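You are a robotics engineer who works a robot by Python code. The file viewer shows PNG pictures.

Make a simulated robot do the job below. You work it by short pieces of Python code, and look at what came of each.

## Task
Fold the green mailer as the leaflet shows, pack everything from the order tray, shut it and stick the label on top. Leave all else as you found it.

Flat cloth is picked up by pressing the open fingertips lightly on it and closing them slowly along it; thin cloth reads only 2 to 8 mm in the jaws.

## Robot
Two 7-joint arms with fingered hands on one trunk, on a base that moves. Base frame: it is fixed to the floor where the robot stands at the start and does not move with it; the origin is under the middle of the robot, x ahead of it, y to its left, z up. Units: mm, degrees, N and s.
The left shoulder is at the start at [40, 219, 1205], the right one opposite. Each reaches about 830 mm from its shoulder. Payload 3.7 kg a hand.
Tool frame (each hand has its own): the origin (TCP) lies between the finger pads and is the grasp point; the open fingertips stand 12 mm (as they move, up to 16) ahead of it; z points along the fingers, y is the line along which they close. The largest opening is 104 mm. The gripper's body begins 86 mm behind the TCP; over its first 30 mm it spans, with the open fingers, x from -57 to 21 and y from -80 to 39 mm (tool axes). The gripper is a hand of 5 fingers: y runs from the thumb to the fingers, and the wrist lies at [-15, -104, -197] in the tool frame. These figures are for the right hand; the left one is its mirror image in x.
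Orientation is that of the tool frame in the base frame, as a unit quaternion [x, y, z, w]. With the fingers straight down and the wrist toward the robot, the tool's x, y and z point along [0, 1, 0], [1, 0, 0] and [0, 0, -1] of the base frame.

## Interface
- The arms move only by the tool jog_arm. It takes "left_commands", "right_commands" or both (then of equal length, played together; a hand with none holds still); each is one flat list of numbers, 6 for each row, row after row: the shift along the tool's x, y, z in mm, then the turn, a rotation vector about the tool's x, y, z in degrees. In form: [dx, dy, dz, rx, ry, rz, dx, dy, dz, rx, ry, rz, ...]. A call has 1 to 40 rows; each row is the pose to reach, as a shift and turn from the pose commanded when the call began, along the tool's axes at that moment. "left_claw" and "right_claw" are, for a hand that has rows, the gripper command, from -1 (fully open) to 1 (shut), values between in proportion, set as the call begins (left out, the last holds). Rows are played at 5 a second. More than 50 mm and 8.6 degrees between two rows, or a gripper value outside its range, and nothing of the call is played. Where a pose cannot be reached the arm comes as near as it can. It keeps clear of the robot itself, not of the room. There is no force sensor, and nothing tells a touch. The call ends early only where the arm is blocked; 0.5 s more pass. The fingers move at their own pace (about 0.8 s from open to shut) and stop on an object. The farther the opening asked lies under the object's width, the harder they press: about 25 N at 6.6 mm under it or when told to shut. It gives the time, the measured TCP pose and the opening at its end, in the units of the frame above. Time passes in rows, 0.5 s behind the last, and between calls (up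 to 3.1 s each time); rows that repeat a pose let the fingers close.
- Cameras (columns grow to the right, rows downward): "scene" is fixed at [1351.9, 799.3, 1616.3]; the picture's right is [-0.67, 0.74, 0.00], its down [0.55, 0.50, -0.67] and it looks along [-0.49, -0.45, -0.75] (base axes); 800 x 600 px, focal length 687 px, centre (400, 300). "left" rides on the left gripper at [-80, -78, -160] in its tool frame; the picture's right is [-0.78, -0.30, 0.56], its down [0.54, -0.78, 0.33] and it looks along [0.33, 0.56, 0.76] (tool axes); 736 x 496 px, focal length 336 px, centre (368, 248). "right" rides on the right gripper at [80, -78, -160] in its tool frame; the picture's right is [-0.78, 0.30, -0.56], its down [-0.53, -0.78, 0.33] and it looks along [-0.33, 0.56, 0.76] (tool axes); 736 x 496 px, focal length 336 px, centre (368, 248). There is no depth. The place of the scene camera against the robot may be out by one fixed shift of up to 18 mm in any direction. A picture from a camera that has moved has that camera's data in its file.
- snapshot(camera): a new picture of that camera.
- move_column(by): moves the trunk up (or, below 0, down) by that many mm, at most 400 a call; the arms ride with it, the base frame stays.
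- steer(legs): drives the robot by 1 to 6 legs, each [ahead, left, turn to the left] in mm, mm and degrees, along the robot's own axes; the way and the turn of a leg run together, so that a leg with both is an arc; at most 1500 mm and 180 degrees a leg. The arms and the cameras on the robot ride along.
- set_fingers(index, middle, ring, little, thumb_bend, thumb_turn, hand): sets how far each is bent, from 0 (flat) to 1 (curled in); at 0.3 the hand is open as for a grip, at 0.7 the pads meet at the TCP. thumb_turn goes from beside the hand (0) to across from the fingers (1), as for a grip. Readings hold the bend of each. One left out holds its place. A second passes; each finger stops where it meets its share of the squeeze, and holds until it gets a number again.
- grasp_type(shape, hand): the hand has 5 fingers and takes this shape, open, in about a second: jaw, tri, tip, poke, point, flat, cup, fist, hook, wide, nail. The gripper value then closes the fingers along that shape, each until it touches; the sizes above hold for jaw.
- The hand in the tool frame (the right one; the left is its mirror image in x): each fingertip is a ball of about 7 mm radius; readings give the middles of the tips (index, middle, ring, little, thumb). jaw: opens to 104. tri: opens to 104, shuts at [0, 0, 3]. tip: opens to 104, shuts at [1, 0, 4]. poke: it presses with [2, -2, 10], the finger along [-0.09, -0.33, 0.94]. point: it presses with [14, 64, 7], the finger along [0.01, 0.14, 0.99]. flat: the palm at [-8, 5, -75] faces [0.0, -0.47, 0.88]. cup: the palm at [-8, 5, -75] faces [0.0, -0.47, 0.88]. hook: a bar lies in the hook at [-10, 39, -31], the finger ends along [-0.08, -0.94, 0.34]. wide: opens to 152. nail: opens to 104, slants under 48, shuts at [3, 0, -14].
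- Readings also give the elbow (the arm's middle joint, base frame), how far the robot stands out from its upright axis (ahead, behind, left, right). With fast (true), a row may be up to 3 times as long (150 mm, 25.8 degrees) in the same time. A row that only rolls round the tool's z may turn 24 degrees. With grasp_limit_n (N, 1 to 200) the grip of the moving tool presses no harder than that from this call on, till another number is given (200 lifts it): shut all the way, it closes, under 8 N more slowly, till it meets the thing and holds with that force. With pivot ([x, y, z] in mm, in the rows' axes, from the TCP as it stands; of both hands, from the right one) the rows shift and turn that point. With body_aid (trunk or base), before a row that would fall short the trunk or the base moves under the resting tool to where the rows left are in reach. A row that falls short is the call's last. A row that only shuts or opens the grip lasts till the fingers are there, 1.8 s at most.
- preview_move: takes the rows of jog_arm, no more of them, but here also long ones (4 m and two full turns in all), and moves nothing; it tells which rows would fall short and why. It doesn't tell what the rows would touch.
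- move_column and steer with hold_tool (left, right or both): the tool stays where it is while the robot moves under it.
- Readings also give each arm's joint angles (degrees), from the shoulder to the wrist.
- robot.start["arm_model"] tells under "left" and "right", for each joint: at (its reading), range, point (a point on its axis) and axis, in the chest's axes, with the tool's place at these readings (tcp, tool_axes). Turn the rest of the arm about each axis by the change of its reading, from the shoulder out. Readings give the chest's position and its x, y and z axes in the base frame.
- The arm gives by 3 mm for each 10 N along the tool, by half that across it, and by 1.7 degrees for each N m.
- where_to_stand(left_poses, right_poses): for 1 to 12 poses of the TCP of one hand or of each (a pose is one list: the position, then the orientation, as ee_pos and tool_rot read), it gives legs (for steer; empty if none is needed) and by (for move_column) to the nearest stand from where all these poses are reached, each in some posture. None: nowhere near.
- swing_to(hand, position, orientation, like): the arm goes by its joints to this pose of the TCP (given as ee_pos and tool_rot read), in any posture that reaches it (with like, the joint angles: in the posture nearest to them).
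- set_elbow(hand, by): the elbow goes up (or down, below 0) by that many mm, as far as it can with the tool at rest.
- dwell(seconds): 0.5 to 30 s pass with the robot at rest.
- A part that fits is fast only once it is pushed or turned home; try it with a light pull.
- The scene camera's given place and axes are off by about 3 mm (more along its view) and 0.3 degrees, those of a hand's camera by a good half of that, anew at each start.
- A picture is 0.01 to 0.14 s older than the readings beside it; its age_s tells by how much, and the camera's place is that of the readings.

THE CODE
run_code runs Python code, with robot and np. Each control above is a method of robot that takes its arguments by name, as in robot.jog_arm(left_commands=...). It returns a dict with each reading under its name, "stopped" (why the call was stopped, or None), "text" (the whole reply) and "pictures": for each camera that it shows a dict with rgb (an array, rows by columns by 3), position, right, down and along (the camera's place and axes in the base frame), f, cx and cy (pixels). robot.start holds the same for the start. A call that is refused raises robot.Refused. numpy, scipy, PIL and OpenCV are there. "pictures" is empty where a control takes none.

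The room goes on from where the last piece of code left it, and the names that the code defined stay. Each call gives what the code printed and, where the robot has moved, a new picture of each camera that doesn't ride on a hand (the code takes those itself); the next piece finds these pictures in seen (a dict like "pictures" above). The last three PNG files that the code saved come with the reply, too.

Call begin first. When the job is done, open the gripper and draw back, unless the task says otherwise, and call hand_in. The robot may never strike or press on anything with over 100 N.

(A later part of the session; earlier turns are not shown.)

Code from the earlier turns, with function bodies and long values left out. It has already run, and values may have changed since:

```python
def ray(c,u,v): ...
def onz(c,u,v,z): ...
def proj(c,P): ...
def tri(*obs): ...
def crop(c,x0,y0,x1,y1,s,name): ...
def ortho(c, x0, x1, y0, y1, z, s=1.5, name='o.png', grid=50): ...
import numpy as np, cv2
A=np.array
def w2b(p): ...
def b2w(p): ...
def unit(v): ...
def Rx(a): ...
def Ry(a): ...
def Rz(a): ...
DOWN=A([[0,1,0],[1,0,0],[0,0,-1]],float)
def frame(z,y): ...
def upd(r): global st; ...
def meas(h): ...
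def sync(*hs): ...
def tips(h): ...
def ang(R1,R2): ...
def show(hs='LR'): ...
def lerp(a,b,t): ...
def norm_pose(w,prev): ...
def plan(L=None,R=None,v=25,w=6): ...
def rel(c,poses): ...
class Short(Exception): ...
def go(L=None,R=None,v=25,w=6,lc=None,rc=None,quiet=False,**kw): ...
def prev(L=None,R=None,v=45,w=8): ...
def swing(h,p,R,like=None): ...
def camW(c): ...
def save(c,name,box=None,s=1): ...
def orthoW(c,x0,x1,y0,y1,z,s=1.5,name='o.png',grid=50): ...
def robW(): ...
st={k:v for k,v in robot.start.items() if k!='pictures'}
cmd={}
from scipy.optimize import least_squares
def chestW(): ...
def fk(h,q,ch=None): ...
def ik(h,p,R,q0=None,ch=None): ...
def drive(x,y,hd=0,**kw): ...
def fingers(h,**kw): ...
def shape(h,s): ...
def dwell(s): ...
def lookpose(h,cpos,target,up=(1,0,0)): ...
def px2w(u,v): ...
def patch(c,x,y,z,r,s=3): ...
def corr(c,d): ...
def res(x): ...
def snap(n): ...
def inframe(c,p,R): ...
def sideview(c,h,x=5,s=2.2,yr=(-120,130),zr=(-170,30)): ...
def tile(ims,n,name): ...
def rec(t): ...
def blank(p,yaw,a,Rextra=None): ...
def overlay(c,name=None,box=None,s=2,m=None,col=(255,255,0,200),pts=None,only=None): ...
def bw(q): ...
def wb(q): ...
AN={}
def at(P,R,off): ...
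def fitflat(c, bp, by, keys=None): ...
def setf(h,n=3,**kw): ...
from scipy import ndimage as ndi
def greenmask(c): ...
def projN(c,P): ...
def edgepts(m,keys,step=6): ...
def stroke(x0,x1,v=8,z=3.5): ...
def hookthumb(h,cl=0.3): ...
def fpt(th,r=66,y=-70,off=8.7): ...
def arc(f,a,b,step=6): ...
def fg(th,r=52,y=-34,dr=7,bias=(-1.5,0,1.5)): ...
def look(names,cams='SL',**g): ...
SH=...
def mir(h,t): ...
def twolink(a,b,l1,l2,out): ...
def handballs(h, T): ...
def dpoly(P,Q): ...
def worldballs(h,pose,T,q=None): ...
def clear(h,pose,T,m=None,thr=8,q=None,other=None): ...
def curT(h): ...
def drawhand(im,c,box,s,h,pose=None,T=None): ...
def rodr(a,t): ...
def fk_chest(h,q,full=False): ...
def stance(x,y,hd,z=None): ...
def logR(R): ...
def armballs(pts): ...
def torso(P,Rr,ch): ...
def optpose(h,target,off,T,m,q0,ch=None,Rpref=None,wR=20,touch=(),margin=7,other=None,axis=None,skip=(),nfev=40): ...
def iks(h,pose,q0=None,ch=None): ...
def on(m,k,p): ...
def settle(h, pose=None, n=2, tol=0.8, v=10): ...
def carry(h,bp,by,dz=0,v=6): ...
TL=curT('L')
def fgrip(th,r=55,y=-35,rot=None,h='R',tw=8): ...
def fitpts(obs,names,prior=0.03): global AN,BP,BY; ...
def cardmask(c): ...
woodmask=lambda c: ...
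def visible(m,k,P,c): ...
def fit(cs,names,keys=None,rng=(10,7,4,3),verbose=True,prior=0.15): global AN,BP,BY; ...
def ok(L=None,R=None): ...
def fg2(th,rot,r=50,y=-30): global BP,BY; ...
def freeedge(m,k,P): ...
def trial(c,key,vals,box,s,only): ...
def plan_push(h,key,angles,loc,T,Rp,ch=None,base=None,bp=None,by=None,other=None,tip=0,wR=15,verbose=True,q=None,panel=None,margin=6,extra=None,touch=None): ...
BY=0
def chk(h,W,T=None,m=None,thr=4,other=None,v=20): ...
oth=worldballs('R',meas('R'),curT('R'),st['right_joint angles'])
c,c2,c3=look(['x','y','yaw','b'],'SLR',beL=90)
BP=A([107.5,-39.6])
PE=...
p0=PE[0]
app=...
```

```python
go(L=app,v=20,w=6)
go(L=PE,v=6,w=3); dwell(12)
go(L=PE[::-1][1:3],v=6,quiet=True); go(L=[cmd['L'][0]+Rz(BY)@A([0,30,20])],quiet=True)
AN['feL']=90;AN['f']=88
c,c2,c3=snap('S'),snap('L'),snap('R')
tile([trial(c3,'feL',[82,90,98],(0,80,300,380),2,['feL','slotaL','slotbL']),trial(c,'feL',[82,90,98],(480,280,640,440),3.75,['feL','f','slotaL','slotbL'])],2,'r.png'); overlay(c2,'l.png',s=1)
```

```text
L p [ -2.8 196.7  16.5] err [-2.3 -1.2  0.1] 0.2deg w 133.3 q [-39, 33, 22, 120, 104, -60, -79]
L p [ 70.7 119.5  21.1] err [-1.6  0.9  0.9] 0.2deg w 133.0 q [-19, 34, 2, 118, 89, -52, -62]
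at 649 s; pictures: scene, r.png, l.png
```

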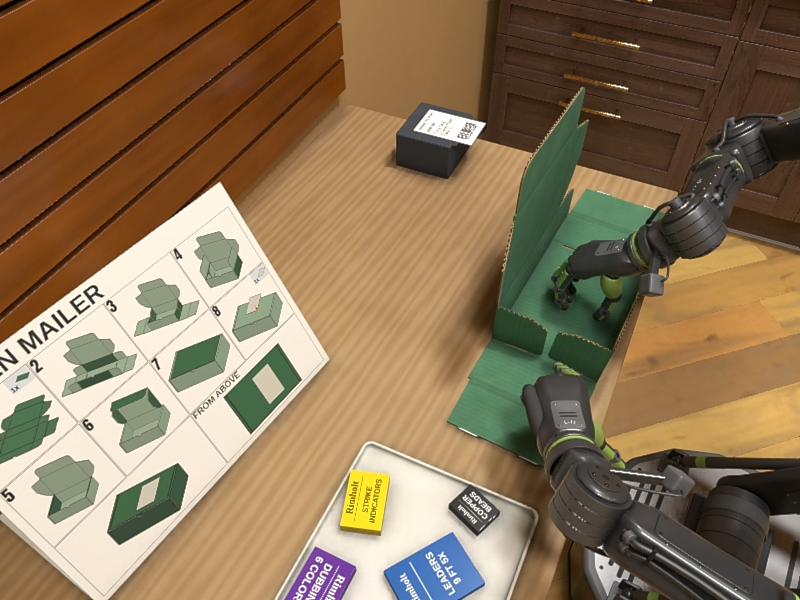

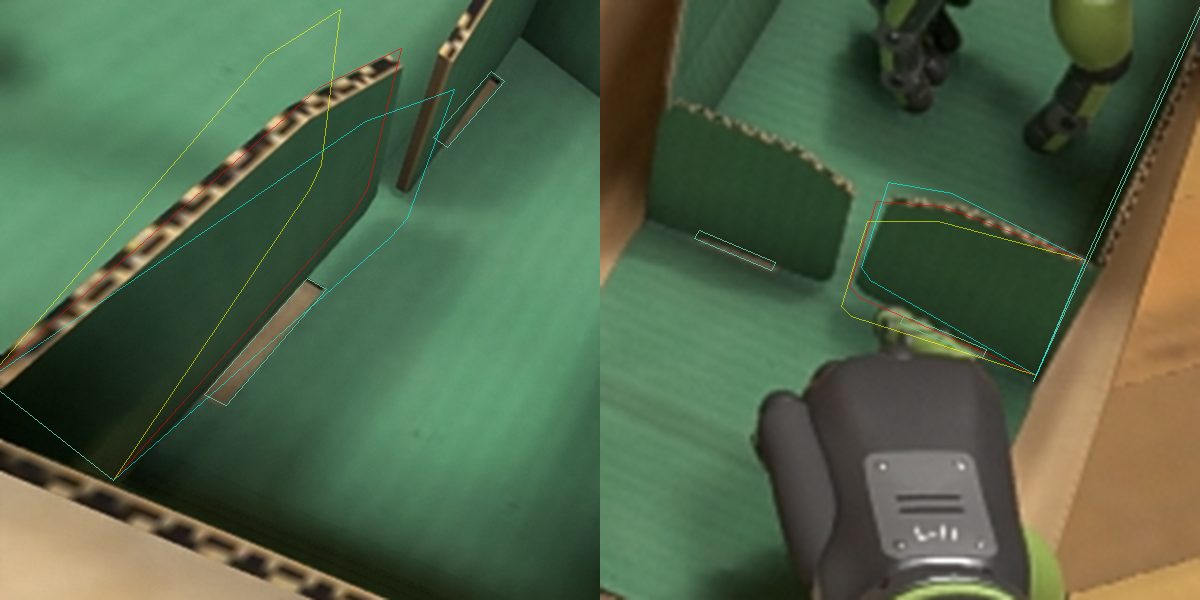

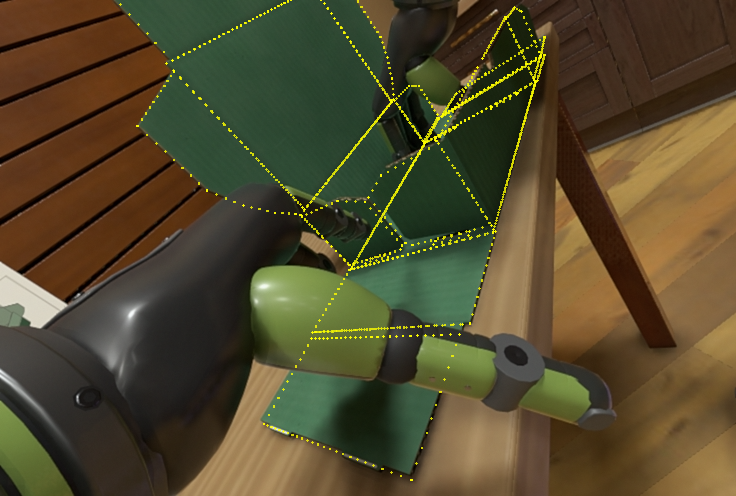

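```python
AN.update(f=85,feL=90.5)
go(R=[cmd['R'][0]+[0,0,110]],L=[cmd['L'][0]+[0,20,110]],v=20,quiet=True)
go(R=[(A([90,-230,170.]),Rz(30)@Ry(-15)@DOWN)],L=[(A([90,200,160.]),Rz(-30)@Ry(-15)@DOWN)],v=25,quiet=True)
drive(-300,-65,1); show()
shape('L','jaw'); go(L=[None],lc=0.25,quiet=True)
setf('R',n=4,index=.3,middle=1,ring=1,little=1,thumb_bend=0,thumb_turn=.5); print(st['right_fingertips'])
TR=curT('R');IR=A(st['right_fingertips'][0])
W=[(bw([-15,-10,130]),Rz(BY)@DOWN),bw([-15,-10,20])]; chk('L',W,other=worldballs('R',meas('R'),TR,st['right_joint angles']))
```

```text
drive None [-296.5  -61.8] 0.8
L p [ 58.  196.  158.7] err [0. 0. 0.] 0.0deg w 133.7 q [-20, 56, 21, 144, 58, -62, 12]
R p [ 108.6 -236.1  166.2] err [0. 0. 0.] 0.0deg w 35.9 q [57, 75, -66, 138, 51, -45, 36]
[[6.2, 57.8, 2.9], [-10.9, -6.6, -57.9], [-25.3, -9.9, -63.2], [-36.6, -9.2, -66.9], [71.7, -74.2, -31.9]]
left hand would fall short: row 1, 2, 3, 4, 5, 6, 7, 8 (row 1: joint 4 at its end (1 is at the shoulder); short by 38.0 mm and 4.0 degrees; another posture of the arm reaches the last pose; with body_
at 663 s; pictures: scene
```

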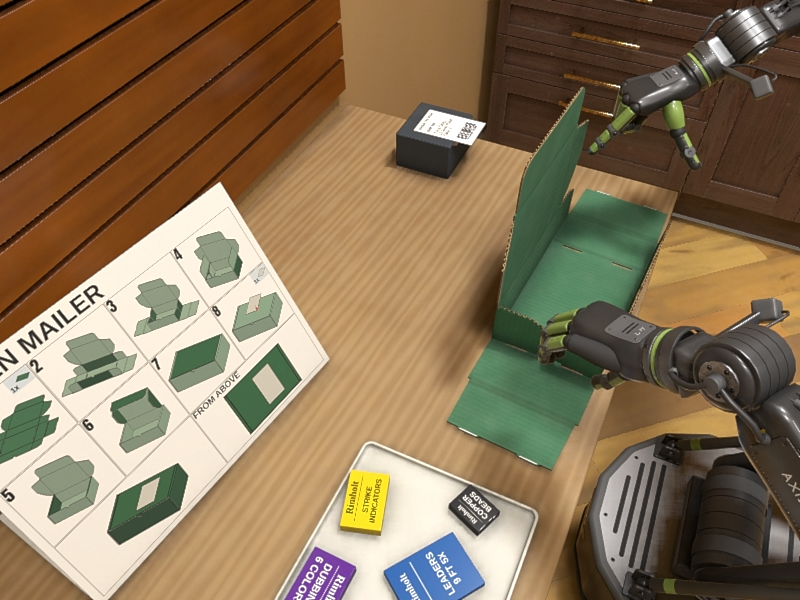

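```python
W=[(A([115,170,140.]),Rz(-25)@Ry(-5)@DOWN),(bw([-10,-10,125]),Rz(BY-5)@DOWN),(bw([-15,-10,20]),Rz(BY-5)@DOWN)]; chk('L',W,other=worldballs('R',meas('R'),TR,st['right_joint angles']))
go(L=W,v=22,quiet=True); go(L=[bw([-15,-10,8.5])],v=4)
c,c2,c3=look(['x','y','yaw','b'],'SLR')
oth=worldballs('L',meas('L'),curT('L'),st['left_joint angles'])
PE=plan_push('R','beR',[-6,15,35,55,75,95,115],[42,-58,-8.5],TR,Rz(BY)@frame([-.4,.7,-.55],[.9,.45,0]),other=oth,q=A([20,42,-16,75,106,-75,-15.]),wR=30)
p0=PE[0]; app=[(p0[0]+Rz(BY)@A([-20,-70,70]),p0[1]),(p0[0]+Rz(BY)@A([12,-45,5]),p0[1]),(p0[0]+Rz(BY)@A([8,0,0]),p0[1])]
chk('R',app+PE[:1],other=oth)
```

```text
every row is in reach left fingertips at the last pose, as now bent (base frame): [[617.0, 497.0, 818.0], [634.0, 498.0, 818.0], [650.0, 500.0, 822.0], [666.0, 501.0, 834.0], [616.0, 550.0, 819.0]]
L p [ 92.4 -49.1  12.8] err [ 0.6 -0.6  4.3] 0.5deg w 39.8 q [27, 19, -60, 118, 4, -92, 54]
fit x=110.1 y=-41.0 yaw=-3.8 b=90.6 n 334 med 0.87
  -6 0.7 [ 143. -258.   41.] [-0.36  0.74 -0.56] [ 16  44 -19  85 105 -65  -8] beR/indM:-1 beR/indT:0
  15 0.7 [ 121. -258.   41.] [-0.36  0.74 -0.56] [ 12  47 -20  90 108 -61  -8] beR/indT:0 beR/indM:2
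  35 0.7 [ 102. -251.   41.] [-0.36  0.74 -0.56] [  9  50 -21  95 109 -57  -7] beR/indT:0
  55 0.7 [  87. -238.   41.] [-0.36  0.74 -0.56] [  7  52 -23  99 109 -53  -6] beR/indT:0
  75 0.7 [  77. -220.   40.] [-0.36  0.74 -0.56] [  7  53 -26 103 108 -49  -4] beR/indT:0
  95 0.7 [  74. -200.   40.] [-0.36  0.74 -0.56] [  8  53 -29 105 105 -46   0] beR/indT:0
  115 0.7 [  77. -180.   40.] [-0.36  0.74 -0.56] [ 11  51 -33 105 102 -44   3] beR/indT:0
every row is in reach right fingertips at the last pose, as now bent (base frame): [[479.0, 374.0, 845.0], [392.0, 382.0, 868.0], [380.0, 376.0, 858.0], [373.0, 370.0, 851.0], [398.0, 476.0, 921.0]]
at 668 s; pictures: scene
```

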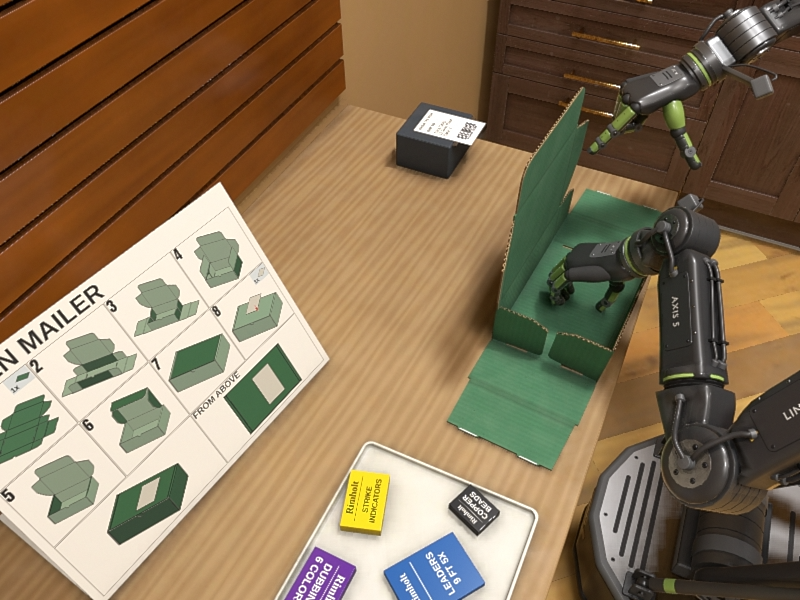

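```python
def slotfit(cs,r=9,verbose=True):
    global BP,BY
    src=[];dst=[]
    for c in cs:
        cb=inframe(c,A([*BP,0]),Rz(BY))
        for sx in (43.5,-43.5):
            for sy in (121.75,-121.75):
                s=3; im=A(orthoW(cb,sx-17-r,sx+17+r,sy-r-2,sy+r+2,1.0,s,None,0))
                g=cardmask({'rgb':im})<-0.03; g&=im.sum(2)>0
                lab,n=ndi.label(g)
                for i,sl in enumerate(ndi.find_objects(lab)):
                    hh=(sl[0].stop-sl[0].start)/s; ww=(sl[1].stop-sl[1].start)/s
                    if 30<hh<38 and 2<ww<9 and sl[0].start>0 and sl[0].stop<g.shape[0]:
                        v,u=ndi.center_of_mass(lab==i+1); src.append([sx,sy]); dst.append([sx+17+r-(sl[0].start+sl[0].stop)/2/s,sy+r+2-(u+.5)/s])
    if not src: print('no slots'); return
    src=A(src);dst=A(dst)
    f=lambda v:np.r_[(src@Rz(v[2])[:2,:2].T+v[:2]-dst).ravel(),v[2]*.3]
    s=least_squares(f,[0,0,0]); BP=BP+Rz(BY)[:2,:2]@s.x[:2]; BY+=s.x[2]
    if verbose: print('slots',len(src),BP.round(1),round(BY,1),'res',np.abs(s.fun[:-1]).max().round(1))
slotfit([c,c2,c3])
PE=plan_push('R','beR',[-6,15,35,55,75,95,115],[42,-58,-8.5],TR,Rz(BY)@frame([-.4,.7,-.55],[.9,.45,0]),other=oth,q=A([20,42,-16,75,106,-75,-15.]),wR=30,verbose=False)
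go(R=app,v=20,w=6); go(R=PE,v=6,w=3); dwell(12)
go(R=PE[::-1][1:3],v=6,quiet=True); go(R=[cmd['R'][0]+Rz(BY)@A([0,-25,10])],quiet=True)
AN['beR']=90;c,c2,c3=look(['b'],'SLR')
tile([trial(c2,'beR',[82,90,98],(436,0,736,300),2,['beR','slotaR','slotbR']),trial(c,'beR',[82,90,98],(520,170,680,330),3.75,['beR','slotaR','slotbR'])],2,'r.png')
PE=plan_push('R','feR',[-6,15,35,55,75,95,115],[-42,-58,-8.5],TR,Rz(BY)@Rz(60)@Ry(-30)@DOWN,other=oth,base={**AN,'f':87},q=A([-20,50,5,120,100,-40,-60]),wR=30)
p0=PE[0]; app=[cmd['R'][0]+Rz(BY)@A([0,-70,50]),(p0[0]+Rz(BY)@A([30,-90,110]),p0[1]),(p0[0]+Rz(BY)@A([-8,-50,30]),p0[1]),(p0[0]+Rz(BY)@A([-8,0,0]),p0[1])]
chk('R',app,other=oth); print(ok(R=app+PE)[:250])
```

```text
slots 7 [107.5 -38.8] -4.1 res 1.5
R p [ 149.6 -254.5   41.3] err [-1.2  4.5  0.1] 0.3deg w 136.4 q [44, 60, -68, 84, 140, -44, -23]
R p [  75.3 -175.7   41.8] err [1.3 2.3 1.4] 0.4deg w 137.5 q [41, 63, -76, 106, 130, -24, -13]
fit b=84.2 n 343 med 0.62
  -6 1.1 [ -27. -259.   16.] [ 0.28  0.41 -0.87] [-45  54   4 127 111 -26 -81] feR/indT:0 feR/indM:2
  15 1.0 [  -5. -262.   17.] [ 0.28  0.41 -0.87] [-39  52   3 125 107 -29 -75] feR/indT:0
  35 0.9 [  14. -258.   18.] [ 0.28  0.41 -0.87] [-33  52   0 123 104 -30 -70] feR/indT:0
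  55 0.9 [  32. -247.   19.] [ 0.28  0.41 -0.87] [-27  53  -6 122  99 -29 -65] feR/indT:0
  75 0.8 [  44. -231.   19.] [ 0.28  0.41 -0.87] [-20  54 -13 122  94 -26 -58] feR/indT:0
  95 0.8 [  50. -211.   20.] [ 0.28  0.41 -0.87] [-14  56 -21 122  87 -22 -50] feR/indT:0
  115 0.8 [  49. -191.   20.] [ 0.28  0.41 -0.87] [ -9  56 -28 123  76 -20 -39] feR/indT:0 feR/indM:3
every row is in reach right fingertips at the last pose, as now bent (base frame): [[436.0, 582.0, 842.0], [347.0, 583.0, 864.0], [337.0, 570.0, 867.0], [332.0, 560.0, 871.0], [327.0, 674.0, 808.0]]
every row is in reach right fingertips at the last pose, as now bent (base frame): [[525.0, 522.0, 845.0], [436.0, 523.0, 868.0], [427.0, 510.0, 871.0], [422.0, 500.0, 874.0], [416.0, 614.0, 812.0]]
at 694 s; pictures: scene, r.png
```

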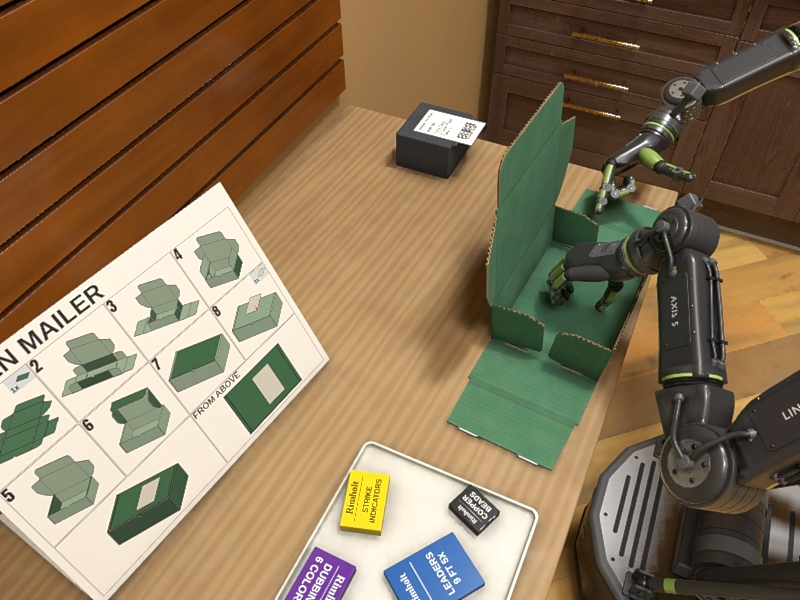

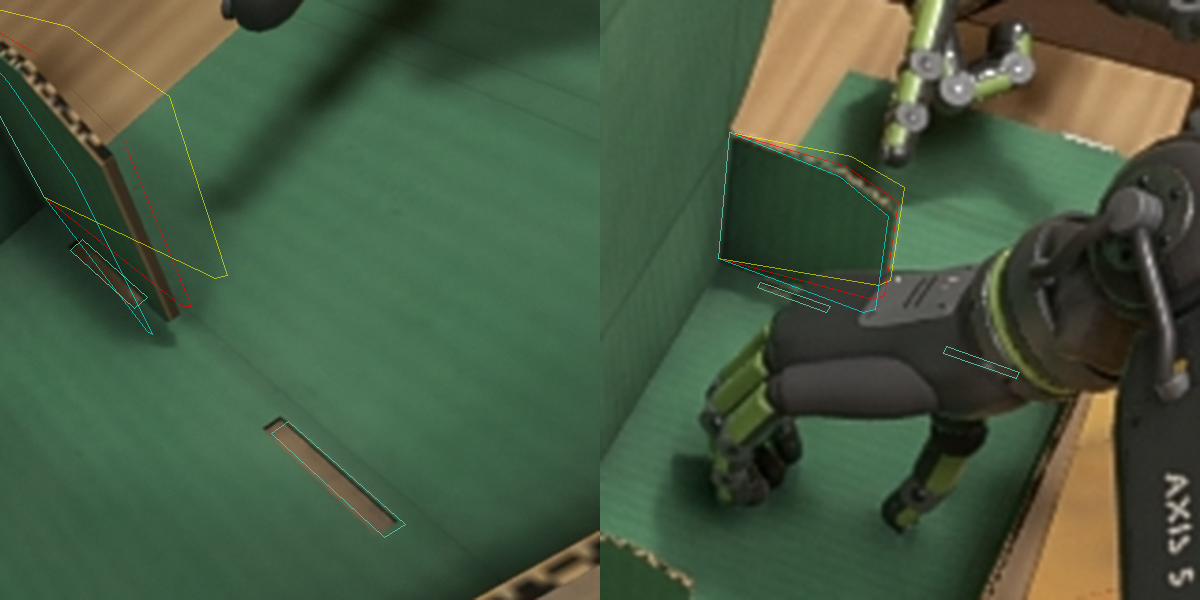

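```python
AN['beR']=93
go(R=app,v=20,w=6); e=meas('R')[0]-cmd['R'][0]
go(R=[(p-e*.7,R) for p,R in PE],v=6,w=3); dwell(12)
go(R=PE[::-1][1:3],v=6,quiet=True); go(R=[cmd['R'][0]+Rz(BY)@A([0,-30,20])],quiet=True)
AN['feR']=90;c,c2,c3=look(['b'],'SLR')
tile([trial(c2,'feR',[82,90,98],(436,80,736,380),2,['feR','slotaR','slotbR']),trial(c3,'f',[82,86,90],(0,0,400,400),1.5,['f','feR'])],2,'r.png')
```

```text
R p [ -34.  -255.3   15.8] err [ 0.5  3.5 -0. ] 0.3deg w 131.0 q [-40, 25, 17, 127, 92, -56, -73]
R p [  50.7 -191.5   19.1] err [ 1.9  1.9 -0.4] 0.2deg w 130.4 q [-19, 25, 0, 123, 74, -53, -55]
fit b=84.2 n 400 med 0.63
at 721 s; pictures: scene, r.png
```

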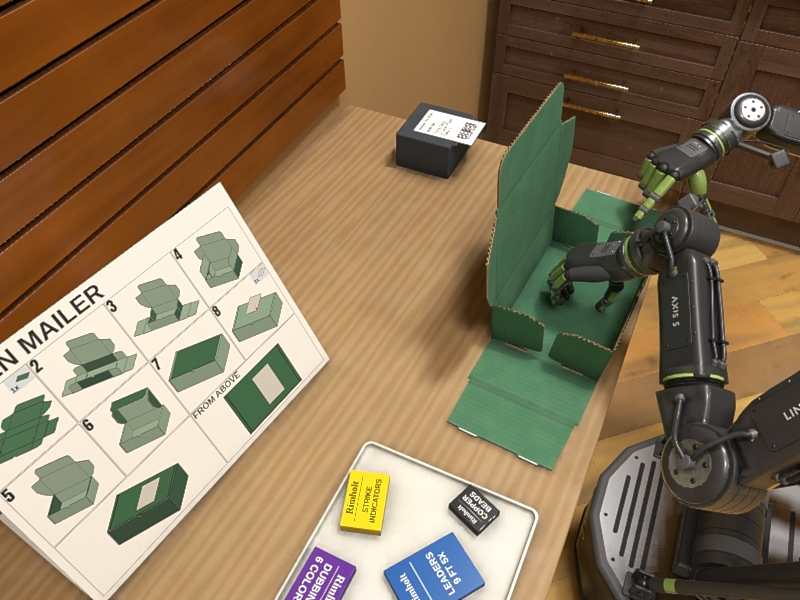

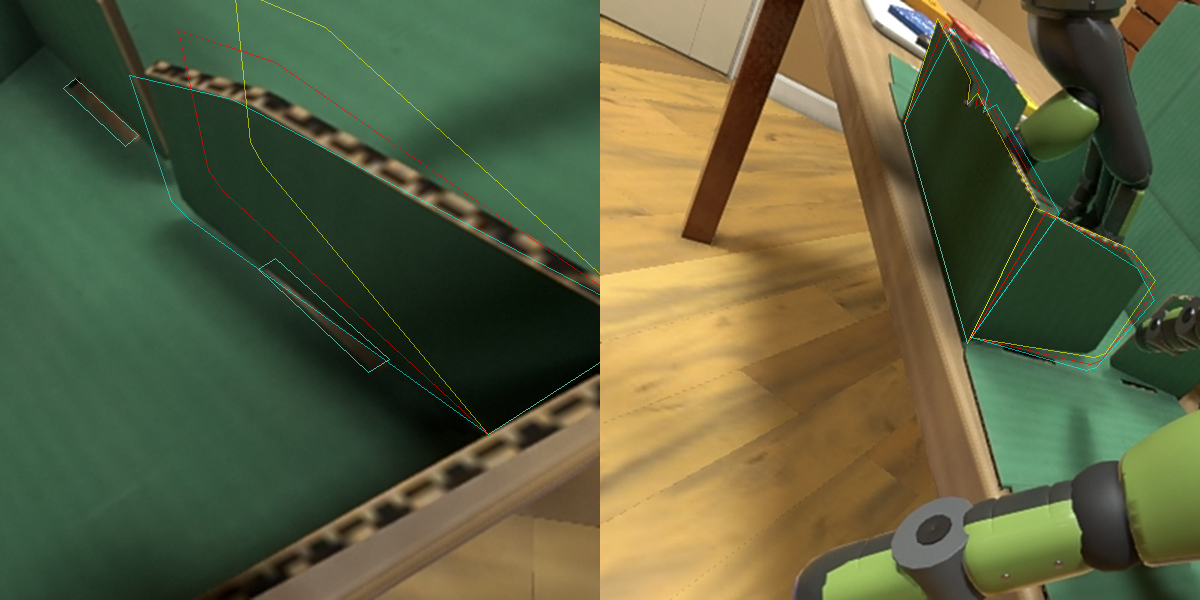

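```python
AN.update(feR=96.5,f=83)
Rn=Rz(BY)@Rz(75)@Ry(0)@DOWN
q0=A([20,50,-20,110,90,-60,-40.])
P1=plan_push('R','feR',[103,96,88.5],[-52,58,8.5][:1]+[-58,8.5],TR,Rn,other=oth,q=q0,wR=30,margin=4)
P2=plan_push('R','beR',[100,94,88.5],[52,-58,8.5],TR,Rn,other=oth,q=q0,wR=30,margin=4)
up=lambda p,d=70:(p[0]+[0,0,d],p[1])
W=[cmd['R'][0]+[0,-20,110],up(P1[0])]+P1+[P1[0],up(P1[0],40),up(P2[0],40)]+P2+[P2[0],up(P2[0])]
chk('R',W,other=oth,thr=0)
```

```text
103 3.8 [  53. -196.   65.] [ 0.01 -0.05 -1.  ] [ 27  49 -39 127  64 -74 -14] feR/indM:-5 feR/indT:0
  96 3.1 [  55. -203.   68.] [ 0.01 -0.1  -0.99] [ 33  51 -46 128  64 -73 -11] feR/indM:-4 feR/indT:0
  88.5 2.5 [  55. -210.   70.] [ 0.01 -0.14 -0.99] [ 37  53 -50 128  64 -72  -9] feR/indM:-4 feR/indT:0
  100 8.9 [ 118. -204.   54.] [ 0.03  0.12 -0.99] [ 27  47 -36 111  78 -63 -33] beR/indM:-9 beR/indT:0
  94 5.8 [ 116. -210.   59.] [ 0.02  0.04 -1.  ] [ 33  49 -42 113  75 -65 -27] beR/indM:-7 beR/indT:0
  88.5 4.3 [ 114. -215.   63.] [ 0.02 -0.03 -1.  ] [ 38  51 -47 114  73 -66 -23] beR/indM:-5 beR/indT:0
  row 15 / 34 [  55. -203.   68.] feR/indM:-4
  row 16 / 34 [  55. -210.   70.] feR/indM:-9 feR/indT:-7
  row 25 / 34 [ 118. -204.   54.] beR/indM:-2
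  row 26 / 34 [ 116. -210.   59.] beR/indM:-6
  row 27 / 34 [ 114. -215.   63.] beR/indM:-8 beR/indT:-4
  row 28 / 34 [ 116. -209.   58.] beR/indM:-5
  row 29 / 34 [ 118. -204.   54.] beR/indM:-2
every row is in reach right fingertips at the last pose, as now bent (base frame): [[537.0, 466.0, 929.0], [466.0, 442.0, 982.0], [462.0, 427.0, 986.0], [462.0, 416.0, 990.0], [405.0, 525.0, 949.0]]
at 721 s; pictures: scene
```

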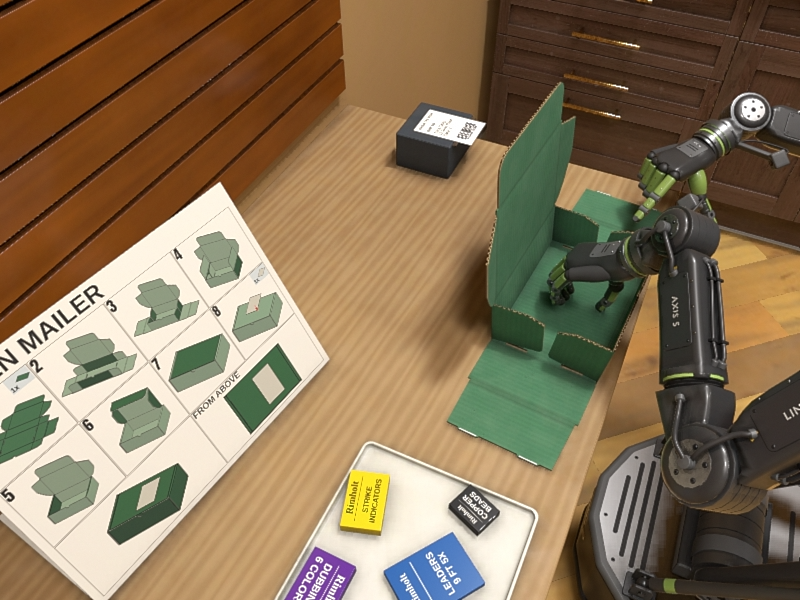

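```python
Rn=Rz(BY)@Rz(75)@Ry(4)@DOWN
P1=plan_push('R','feR',[106,92],[-58,-54,8.5],TR,Rn,other=oth,q=q0,wR=200,margin=4)
P2=plan_push('R','beR',[103,92],[58,-54,8.5],TR,Rn,other=oth,q=q0,wR=200,margin=4)
W=[cmd['R'][0]+[0,-20,110],up(P1[0],50)]
go(R=W,v=20,quiet=True); e=meas('R')[0]-cmd['R'][0]; print(e)
sh=lambda W:[(p-e,R) for p,R in W]
go(R=sh([P1[0]]),v=12,quiet=True);go(R=sh([P1[1],P1[0]]),v=3,quiet=True)
go(R=sh([up(P1[0],35),up(P2[0],35),P2[0]]),v=12,quiet=True);go(R=sh([P2[1],P2[0]]),v=3,quiet=True); go(R=sh([up(P2[0],60)]),v=15)
AN.update(feR=89,beR=89);c,c2,c3=look(['b'],'SLR');slotfit([c,c2,c3])
tile([trial(c2,'feR',[85,89,93],(436,0,736,380),2,['feR','slotaR','slotbR']),trial(c2,'beR',[85,89,93],(436,0,736,380),2,['beR'])],2,'r.png')
```

```text
106 2.9 [  49. -194.   72.] [-0.02 -0.07 -1.  ] [ 27  47 -38 128  65 -78 -13] feR/indM:-4 feR/indT:0
  92 2.9 [  52. -207.   72.] [-0.02 -0.07 -1.  ] [ 27  49 -38 127  67 -76 -15] feR/indM:-4 feR/indT:0
  103 3.1 [ 124. -202.   71.] [-0.02 -0.07 -1.  ] [ 34  40 -37 111  68 -81 -24] beR/indM:-5 beR/indT:0 dR/palm:3
  92 2.4 [ 120. -212.   71.] [-0.02 -0.07 -1.  ] [ 33  42 -36 112  69 -81 -25] beR/indM:-4 beR/indT:0
[ 0.50376354  2.39685299 -0.39502246]
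R p [ 125.2 -202.   131.4] err [2.1 2.3 0.2] 0.4deg w 130.9 q [39, 38, -30, 114, 71, -91, -20]
fit b=84.2 n 338 med 0.68
slots 5 [107.5 -39. ] -4.1 res 1.3
at 735 s; pictures: scene, r.png
```

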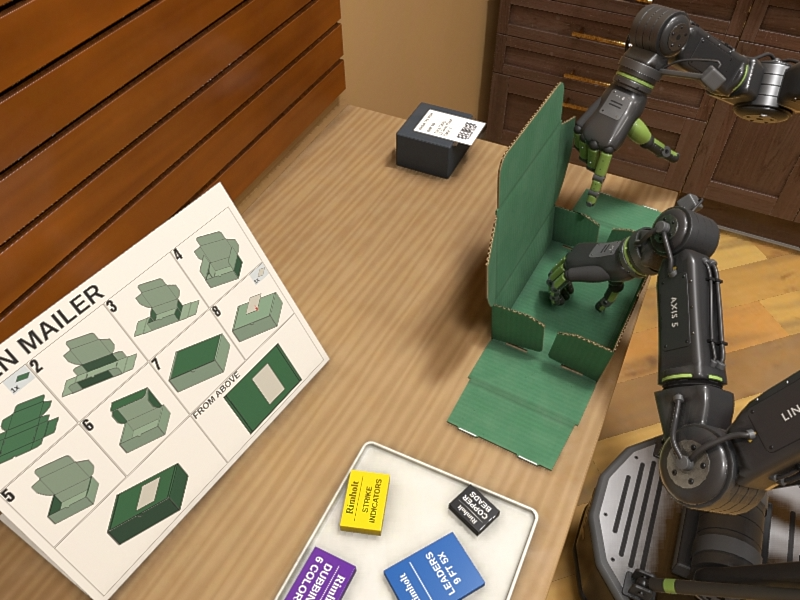

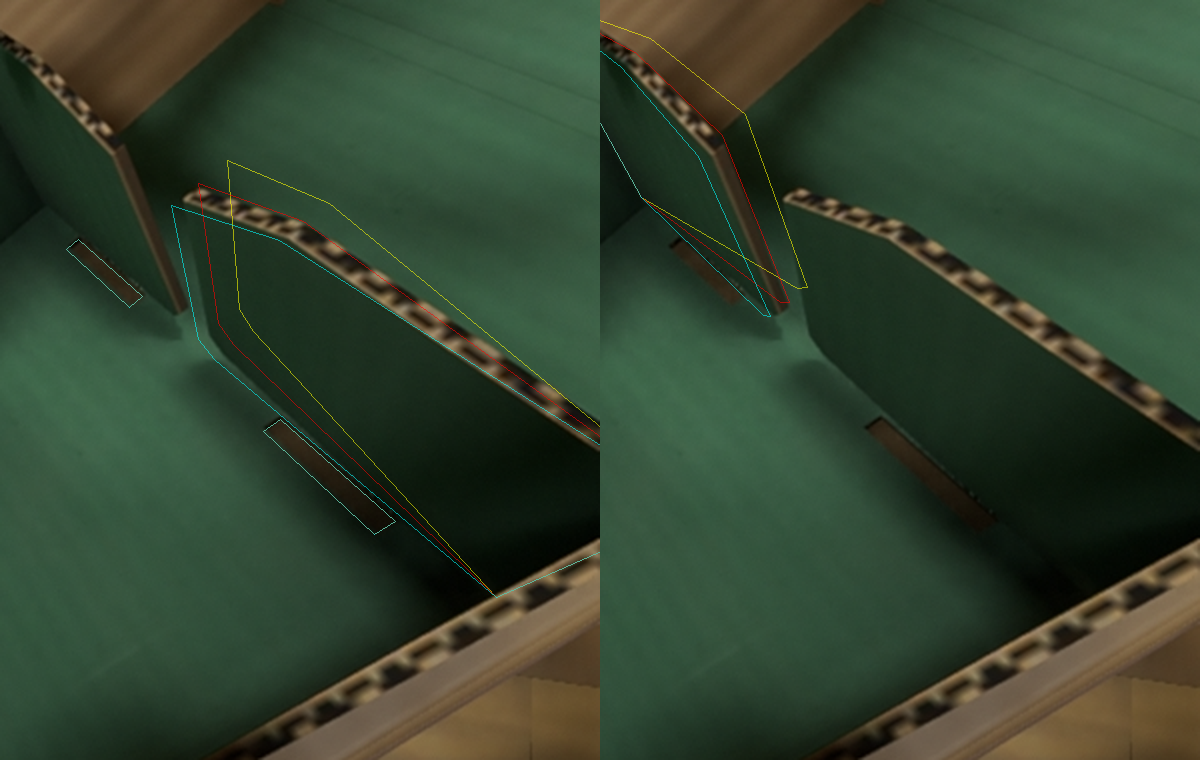

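```python
AN.update(feR=90,beR=90)
go(R=[(A([110,-290,170.]),Rz(45)@Ry(-20)@DOWN)],L=[(bw([0,0,19]),Rz(BY)@DOWN)],v=15,quiet=True)
drive(-375,-55,-1,hold_tool='both'); show()
go(L=[(bw([0,2,18]),Rz(BY)@DOWN)],lc=-1,quiet=True); dwell(1); print(wb(tips('L')[4]).round(1),clear('L',meas('L'),curT('L'),thr=14))
go(L=[bw([-12,2,18]),bw([-12,2,18])+[-38,2,0]],v=5)
BP=BP+[-38,2];c,c2,c3=look(['x','y','yaw','b'],'SLR');slotfit([c,c2,c3])
tile([overlay(c3,None,s=1),overlay(c,None,(420,60,780,500),1.12)],2,'r.png')
```

```text
drive None [-375.7  -57.3] -0.7
L p [105.7 -36.8  20.3] err [0. 0. 0.] 0.0deg w 39.5 q [35, 15, -54, 103, 8, -88, 52]
R p [ 108.8 -286.9  169.9] err [0. 0. 0.] 0.0deg w 130.9 q [22, 46, -8, 113, 74, -67, -20]
[-59.6   2.1  16.6] base/indT:6 base/midT:6 base/thT:7 table/indT:8 table/midT:8 table/thT:9 base/rinT:10 table/rinT:12 b/rinT:13
L p [ 58.2 -33.9  17.6] err [ 0.6  0.3 -0.4] 0.1deg w 99.9 q [30, 17, -55, 113, 4, -93, 55]
fit x=72.0 y=-37.1 yaw=-4.2 b=84.9 n 352 med 0.61
slots 5 [ 72.2 -36.6] -4.1 res 1.2
at 744 s; pictures: scene, r.png
```

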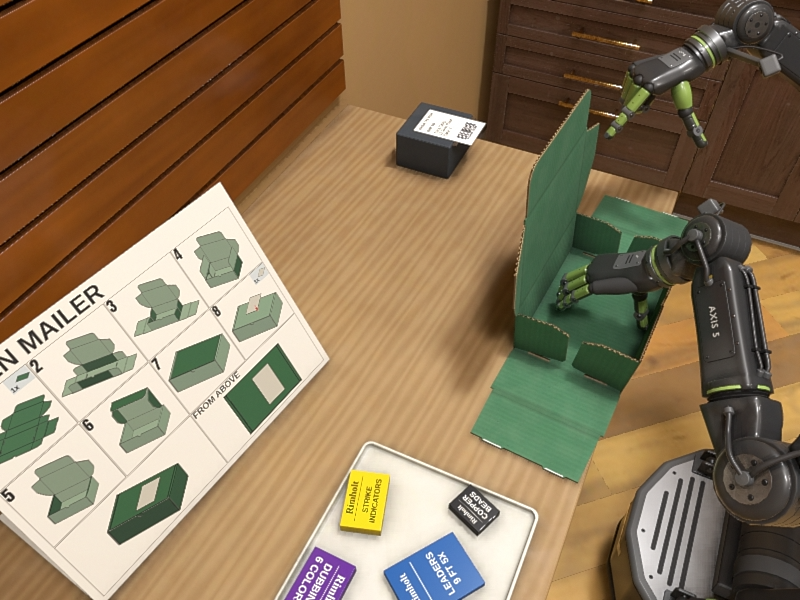

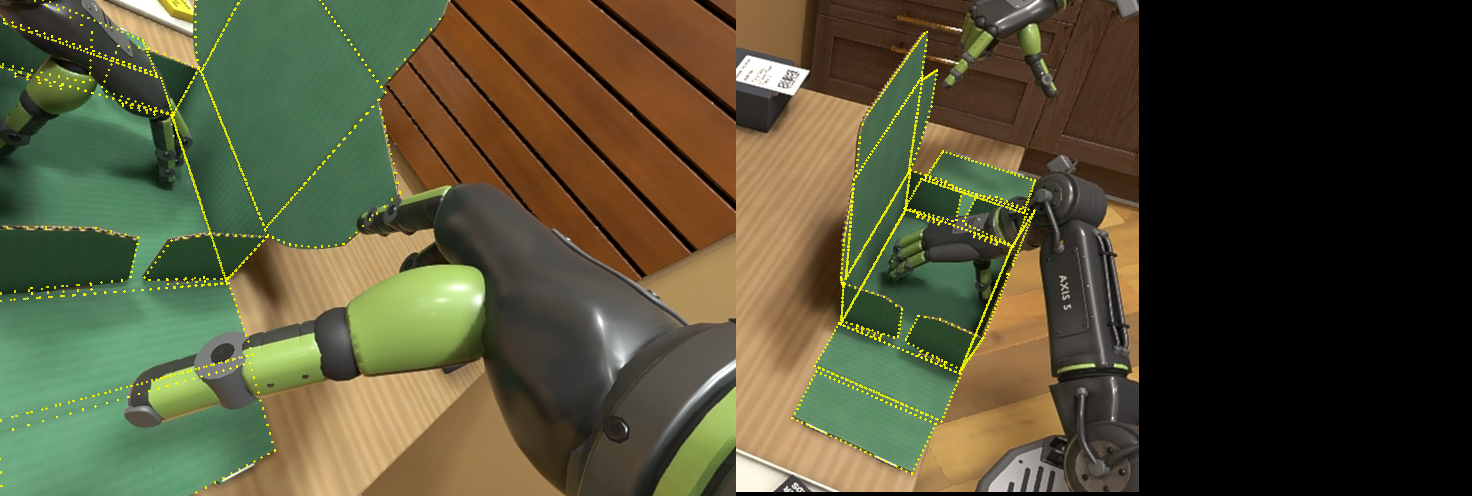

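```python
go(L=[bw([-2,40,22])],lc=-0.45,v=15,quiet=True); go(L=[bw([-2,40,14])],v=5,quiet=True); go(L=[bw([-2,40,7])],v=4)
slotfit([snap('S'),snap('L')])
oth=worldballs('L',meas('L'),curT('L'),st['left_joint angles'])
Rl=Rz(35)@Ry(-62)@DOWN
PO=plan_push('R','oR',[-8,10,28,45,62],lambda t:[-66,-64,-14 if t<20 else -11 if t<40 else -9],TR,Rl,other=oth,q=A([-20,40,-20,90,60,30,-40.]),wR=40,margin=5)
p0=PO[0]; app=[(A([20,-400,120.]),Rz(40)@Ry(-40)@DOWN),(p0[0]+[-45,-35,40],p0[1]),(p0[0]+[-35,-25,-3],p0[1]),p0]
chk('R',app,other=oth); print(ok(R=app+PO)[:200])
```

```text
L p [75.5  4.1 13.5] err [2.4 0.6 6.5] 0.6deg w 74.2 q [29, 23, -52, 113, 8, -88, 53]
slots 4 [ 71.8 -36.7] -4.3 res 0.5
  -8 0.9 [ -29. -243.  -71.] [ 0.72  0.51 -0.47] [-13  43 -41  84  25  51   3] oR/indM:-1 sR/indM:2 iR/indM:4
  10 0.6 [ -29. -247.  -51.] [ 0.72  0.51 -0.47] [-15  45 -38  89  26  49   2] oR/indM:4
  28 0.6 [ -29. -243.  -28.] [ 0.72  0.51 -0.47] [-18  47 -36  95  28  45   1] oR/indM:3 oR/indT:3
  45 0.6 [ -28. -233.  -10.] [ 0.72  0.51 -0.47] [-19  47 -34 100  29  42  -1] oR/indT:1 oR/indM:3
  62 0.6 [ -27. -219.    4.] [ 0.72  0.51 -0.47] [-20  47 -33 104  29  38  -3] oR/indT:0
every row is in reach right fingertips at the last pose, as now bent (base frame): [[431.0, 574.0, 777.0], [349.0, 606.0, 750.0], [335.0, 598.0, 750.0], [326.0, 591.0, 752.0], [392.0, 675.0, 678.0]]
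every row is in reach right fingertips at the last pose, as now bent (base frame): [[454.0, 579.0, 852.0], [372.0, 611.0, 825.0], [358.0, 603.0, 825.0], [349.0, 597.0, 827.0], [415.0, 680.0, 753.0]]
at 747 s; pictures: scene
```

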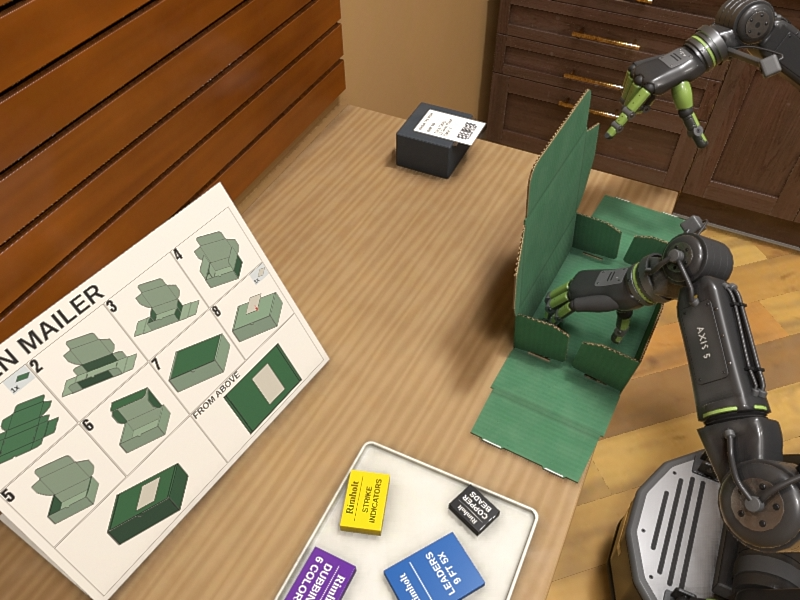

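```python
go(R=app[:3],v=25,w=7); print(tips('R')[0].round(1))
go(R=[app[3]],v=8,quiet=True); print(tips('R')[0].round(1))
go(R=PO[1:],v=6,w=3)
AN['oR']=58;c,c2,c3=snap('S'),snap('L'),snap('R'); slotfit([c,c2]); fit([c,c2],['oR'],rng=(14,10,7,4))
tile([overlay(c2,None,s=1),overlay(c,None,(480,100,780,400),1.65)],2,'r.png')
```

```text
R p [ -62.5 -268.   -75.2] err [ 1.4 -0.2 -0.8] 0.3deg w 130.9 q [-26, 5, 18, 83, 130, -67, -128]
[ -46.2 -238.4  -27.8]
[ -12.5 -214.4  -25. ]
R p [ -25.7 -218.2    3.3] err [ 1.4  1.2 -0.3] 0.3deg w 127.6 q [-29, 9, 7, 104, 130, -46, -120]
slots 4 [ 71.6 -36. ] -4.2 res 1.7
fit oR=62.0? n 247 med 0.54
at 757 s; pictures: scene, r.png
```

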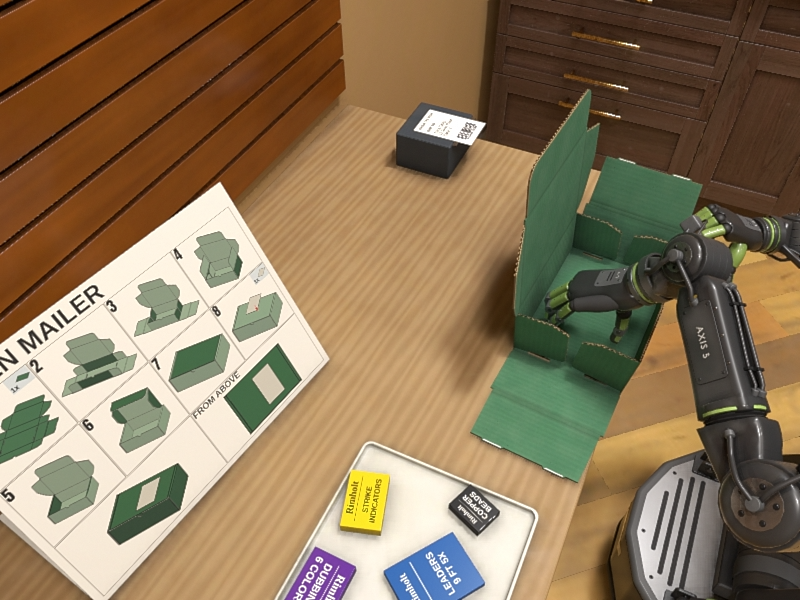

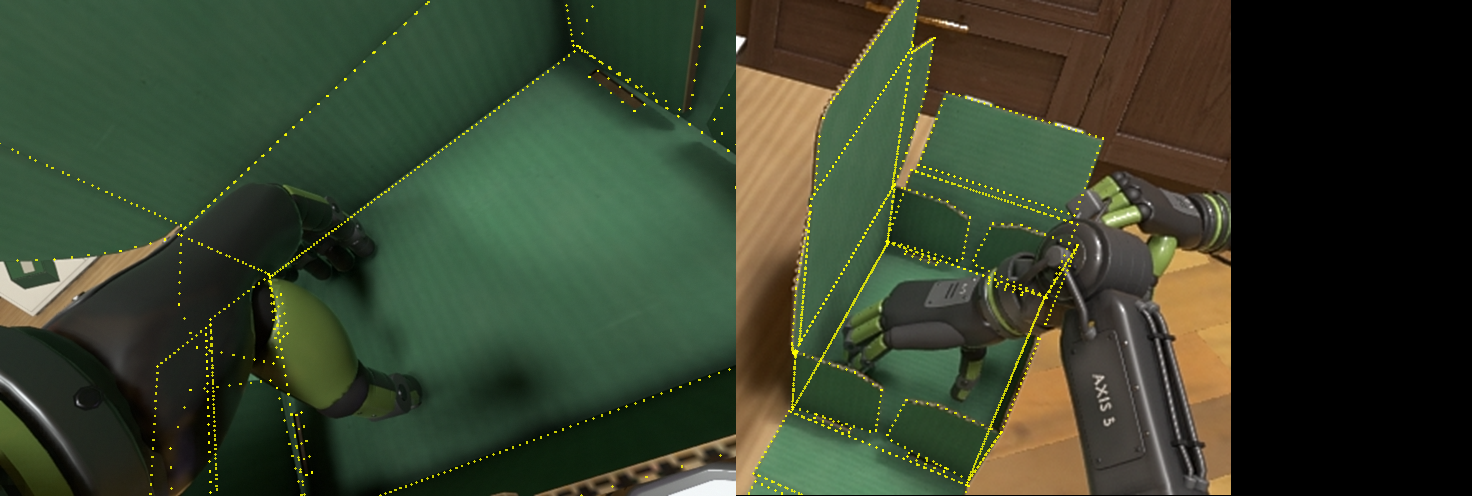

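```python
PO2=plan_push('R','oR',[75,84,90],[-66,-64,-8.8],TR,PO[-1][1],other=oth,q=A(st['right_joint angles']),wR=60,margin=5)
go(R=PO2,v=5,w=3); print(st['right_fingertips'][0])
AN['oR']=88;c,c2,c3=snap('S'),snap('L'),snap('R'); slotfit([c,c2]); fit([c,c2],['oR'],rng=(10,7,4))
i1=overlay(c,None,(480,100,780,400),1.65);i3=overlay(c3,None,s=1)
dwell(25)
go(R=PO2[::-1][1:]+[PO[-1],PO[-2]],v=6,quiet=True)
go(R=[cmd['R'][0]+[-40,-40,0]],v=15,quiet=True)
AN['oR']=66;c=snap('S');fit([c],['oR'],rng=(10,7,4))
tile([i3,i1,overlay(c,None,(480,100,780,400),1.65)],3,'r.png')
```

```text
75 1.1 [ -26. -206.   11.] [ 0.72  0.51 -0.47] [ -30    8    5  106  128  -45 -119] oR/indT:0
  84 1.1 [ -26. -196.   14.] [ 0.72  0.51 -0.47] [ -30    7    4  107  126  -43 -119] oR/indT:0
  90 1.1 [ -25. -190.   15.] [ 0.72  0.51 -0.47] [ -30    7    4  107  126  -43 -119] oR/indT:0 feR/indT:3
R p [ -25.5 -192.    15.7] err [-0.4 -2.4  0.4] 0.3deg w 129.8 q [-30, 9, 2, 107, 130, -41, -122]
[13.3, 53.8, 4.9]
slots 4 [ 71.5 -34. ] -4.7 res 0.9
fit oR=91.6 n 240 med 0.65
fit oR=67.5 n 246 med 0.63
at 788 s; pictures: scene
```

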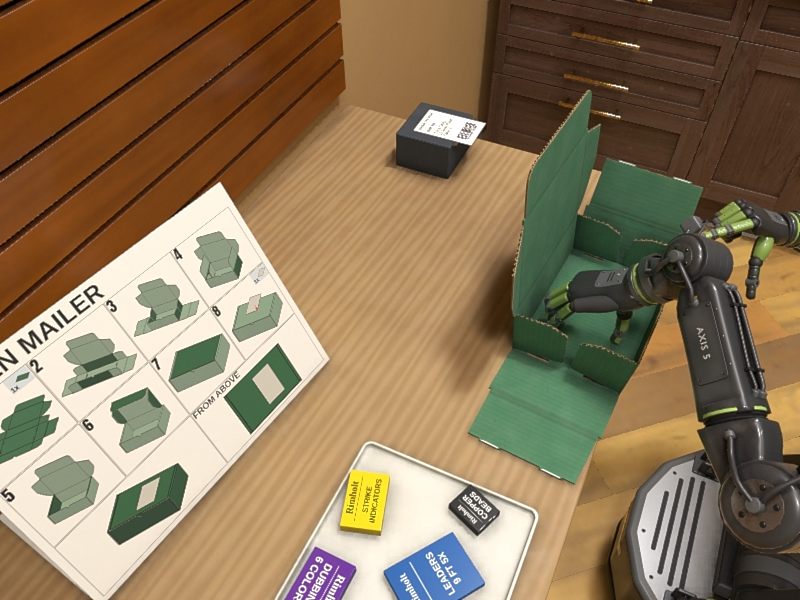

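```python
go(R=[(A([-20,-380,110.]),Rz(35)@Ry(-40)@DOWN),(A([70,-330,190.]),Rz(30)@Ry(-20)@DOWN)],v=25,w=7)
go(L=[bw([-2,40,19]),bw([0,52,19])],v=8,quiet=True); go(L=[None],lc=-1,quiet=True); dwell(.7)
print(clear('L',meas('L'),curT('L'),thr=12))
go(L=[bw([-14,52,18]),bw([-14,52,18])+[-16,0,0]],v=4)
BP=BP+[-14,0];BY+=1.5;c,c2,c3=look(['x','y','yaw','b'],'SLR');slotfit([c,c2,c3])
print(bw([-83,192,0]))
tile([overlay(c3,None,s=1),overlay(c,None,(420,60,780,500),1.12)],2,'r.png')
```

```text
R p [  68.6 -331.5  189.5] err [-1.4 -1.5 -0.5] 0.2deg w 130.9 q [-60, 95, 49, 126, 66, -24, 23]
base/midT:7 base/indT:8 base/thT:9 table/midT:9 table/indT:10 base/rinT:11 table/thT:11
L p [47.3 17.9 19. ] err [ 1.6 -1.1  1. ] 0.3deg w 98.6 q [26, 26, -52, 119, 7, -90, 54]
fit x=56.6 y=-31.8 yaw=-2.9 b=85.0 n 293 med 0.44
slots 4 [ 56.3 -33.1] -2.7 res 0.4
[-17.49185906 162.66182021   0.        ]
at 798 s; pictures: scene, r.png
```

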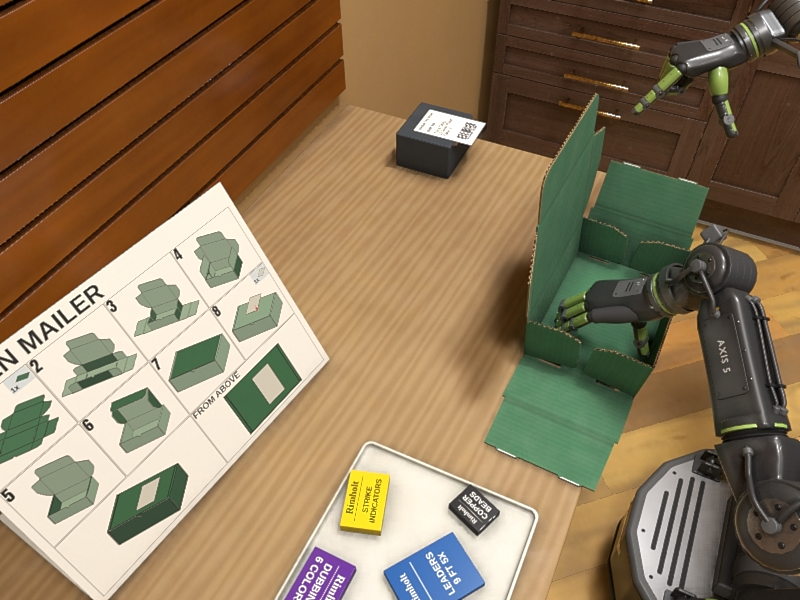

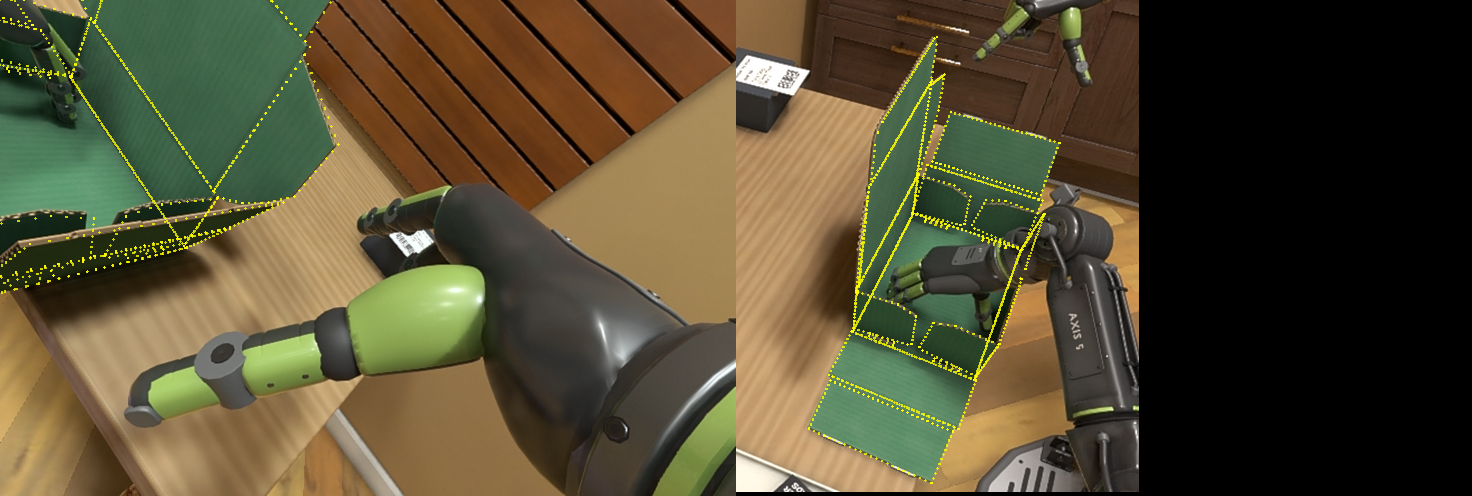

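```python
go(L=[bw([0,45,19])],v=8,quiet=True); go(L=[None],lc=0.2,quiet=True)
go(L=[bw([-5,45,130]),(A([70,260,170.]),Rz(-25)@Ry(-10)@DOWN)],v=22,quiet=True)
shape('R','jaw'); go(R=[cmd['R'][0]+[10,-70,30]],rc=0.2,quiet=True)
swing('R',[80,-400,210],Rz(10)@DOWN,like=[25,50,-15,115,45,-90,30])
drive(-385,-15,-3); show()
setf('L',n=4,index=.3,middle=1,ring=1,little=1,thumb_bend=0,thumb_turn=.5); TL=curT('L');IL=A(st['left_fingertips'][0])
W=[(A([70,-250,205.]),Rz(5)@DOWN),(bw([0,-40,190]),Rz(BY)@DOWN),bw([5,-40,22])]; chk('R',W,T=SH['jaw'](66),other=worldballs('L',meas('L'),TL,st['left_joint angles']))
```

```text
swing err [-0.2  1.  -0.2] 0.1
R p [  79.8 -399.   209.8] err [0. 0. 0.] 0.0deg w 42.1 q [30, 57, -7, 117, 60, -90, 18]
drive None [-384.9  -16.9] -3.2
L p [ 72.8 285.9 168.1] err [0. 0. 0.] 0.0deg w 41.3 q [2, 69, 4, 122, 70, -58, 6]
R p [  57.  -372.7  210.4] err [0. 0. 0.] 0.0deg w 42.1 q [30, 57, -7, 117, 60, -90, 18]
every row is in reach right fingertips at the last pose, as now bent (base frame): [[597.0, 520.0, 820.0], [581.0, 516.0, 821.0], [565.0, 511.0, 824.0], [550.0, 506.0, 836.0], [578.0, 574.0, 821.0]]
at 820 s; pictures: scene
```

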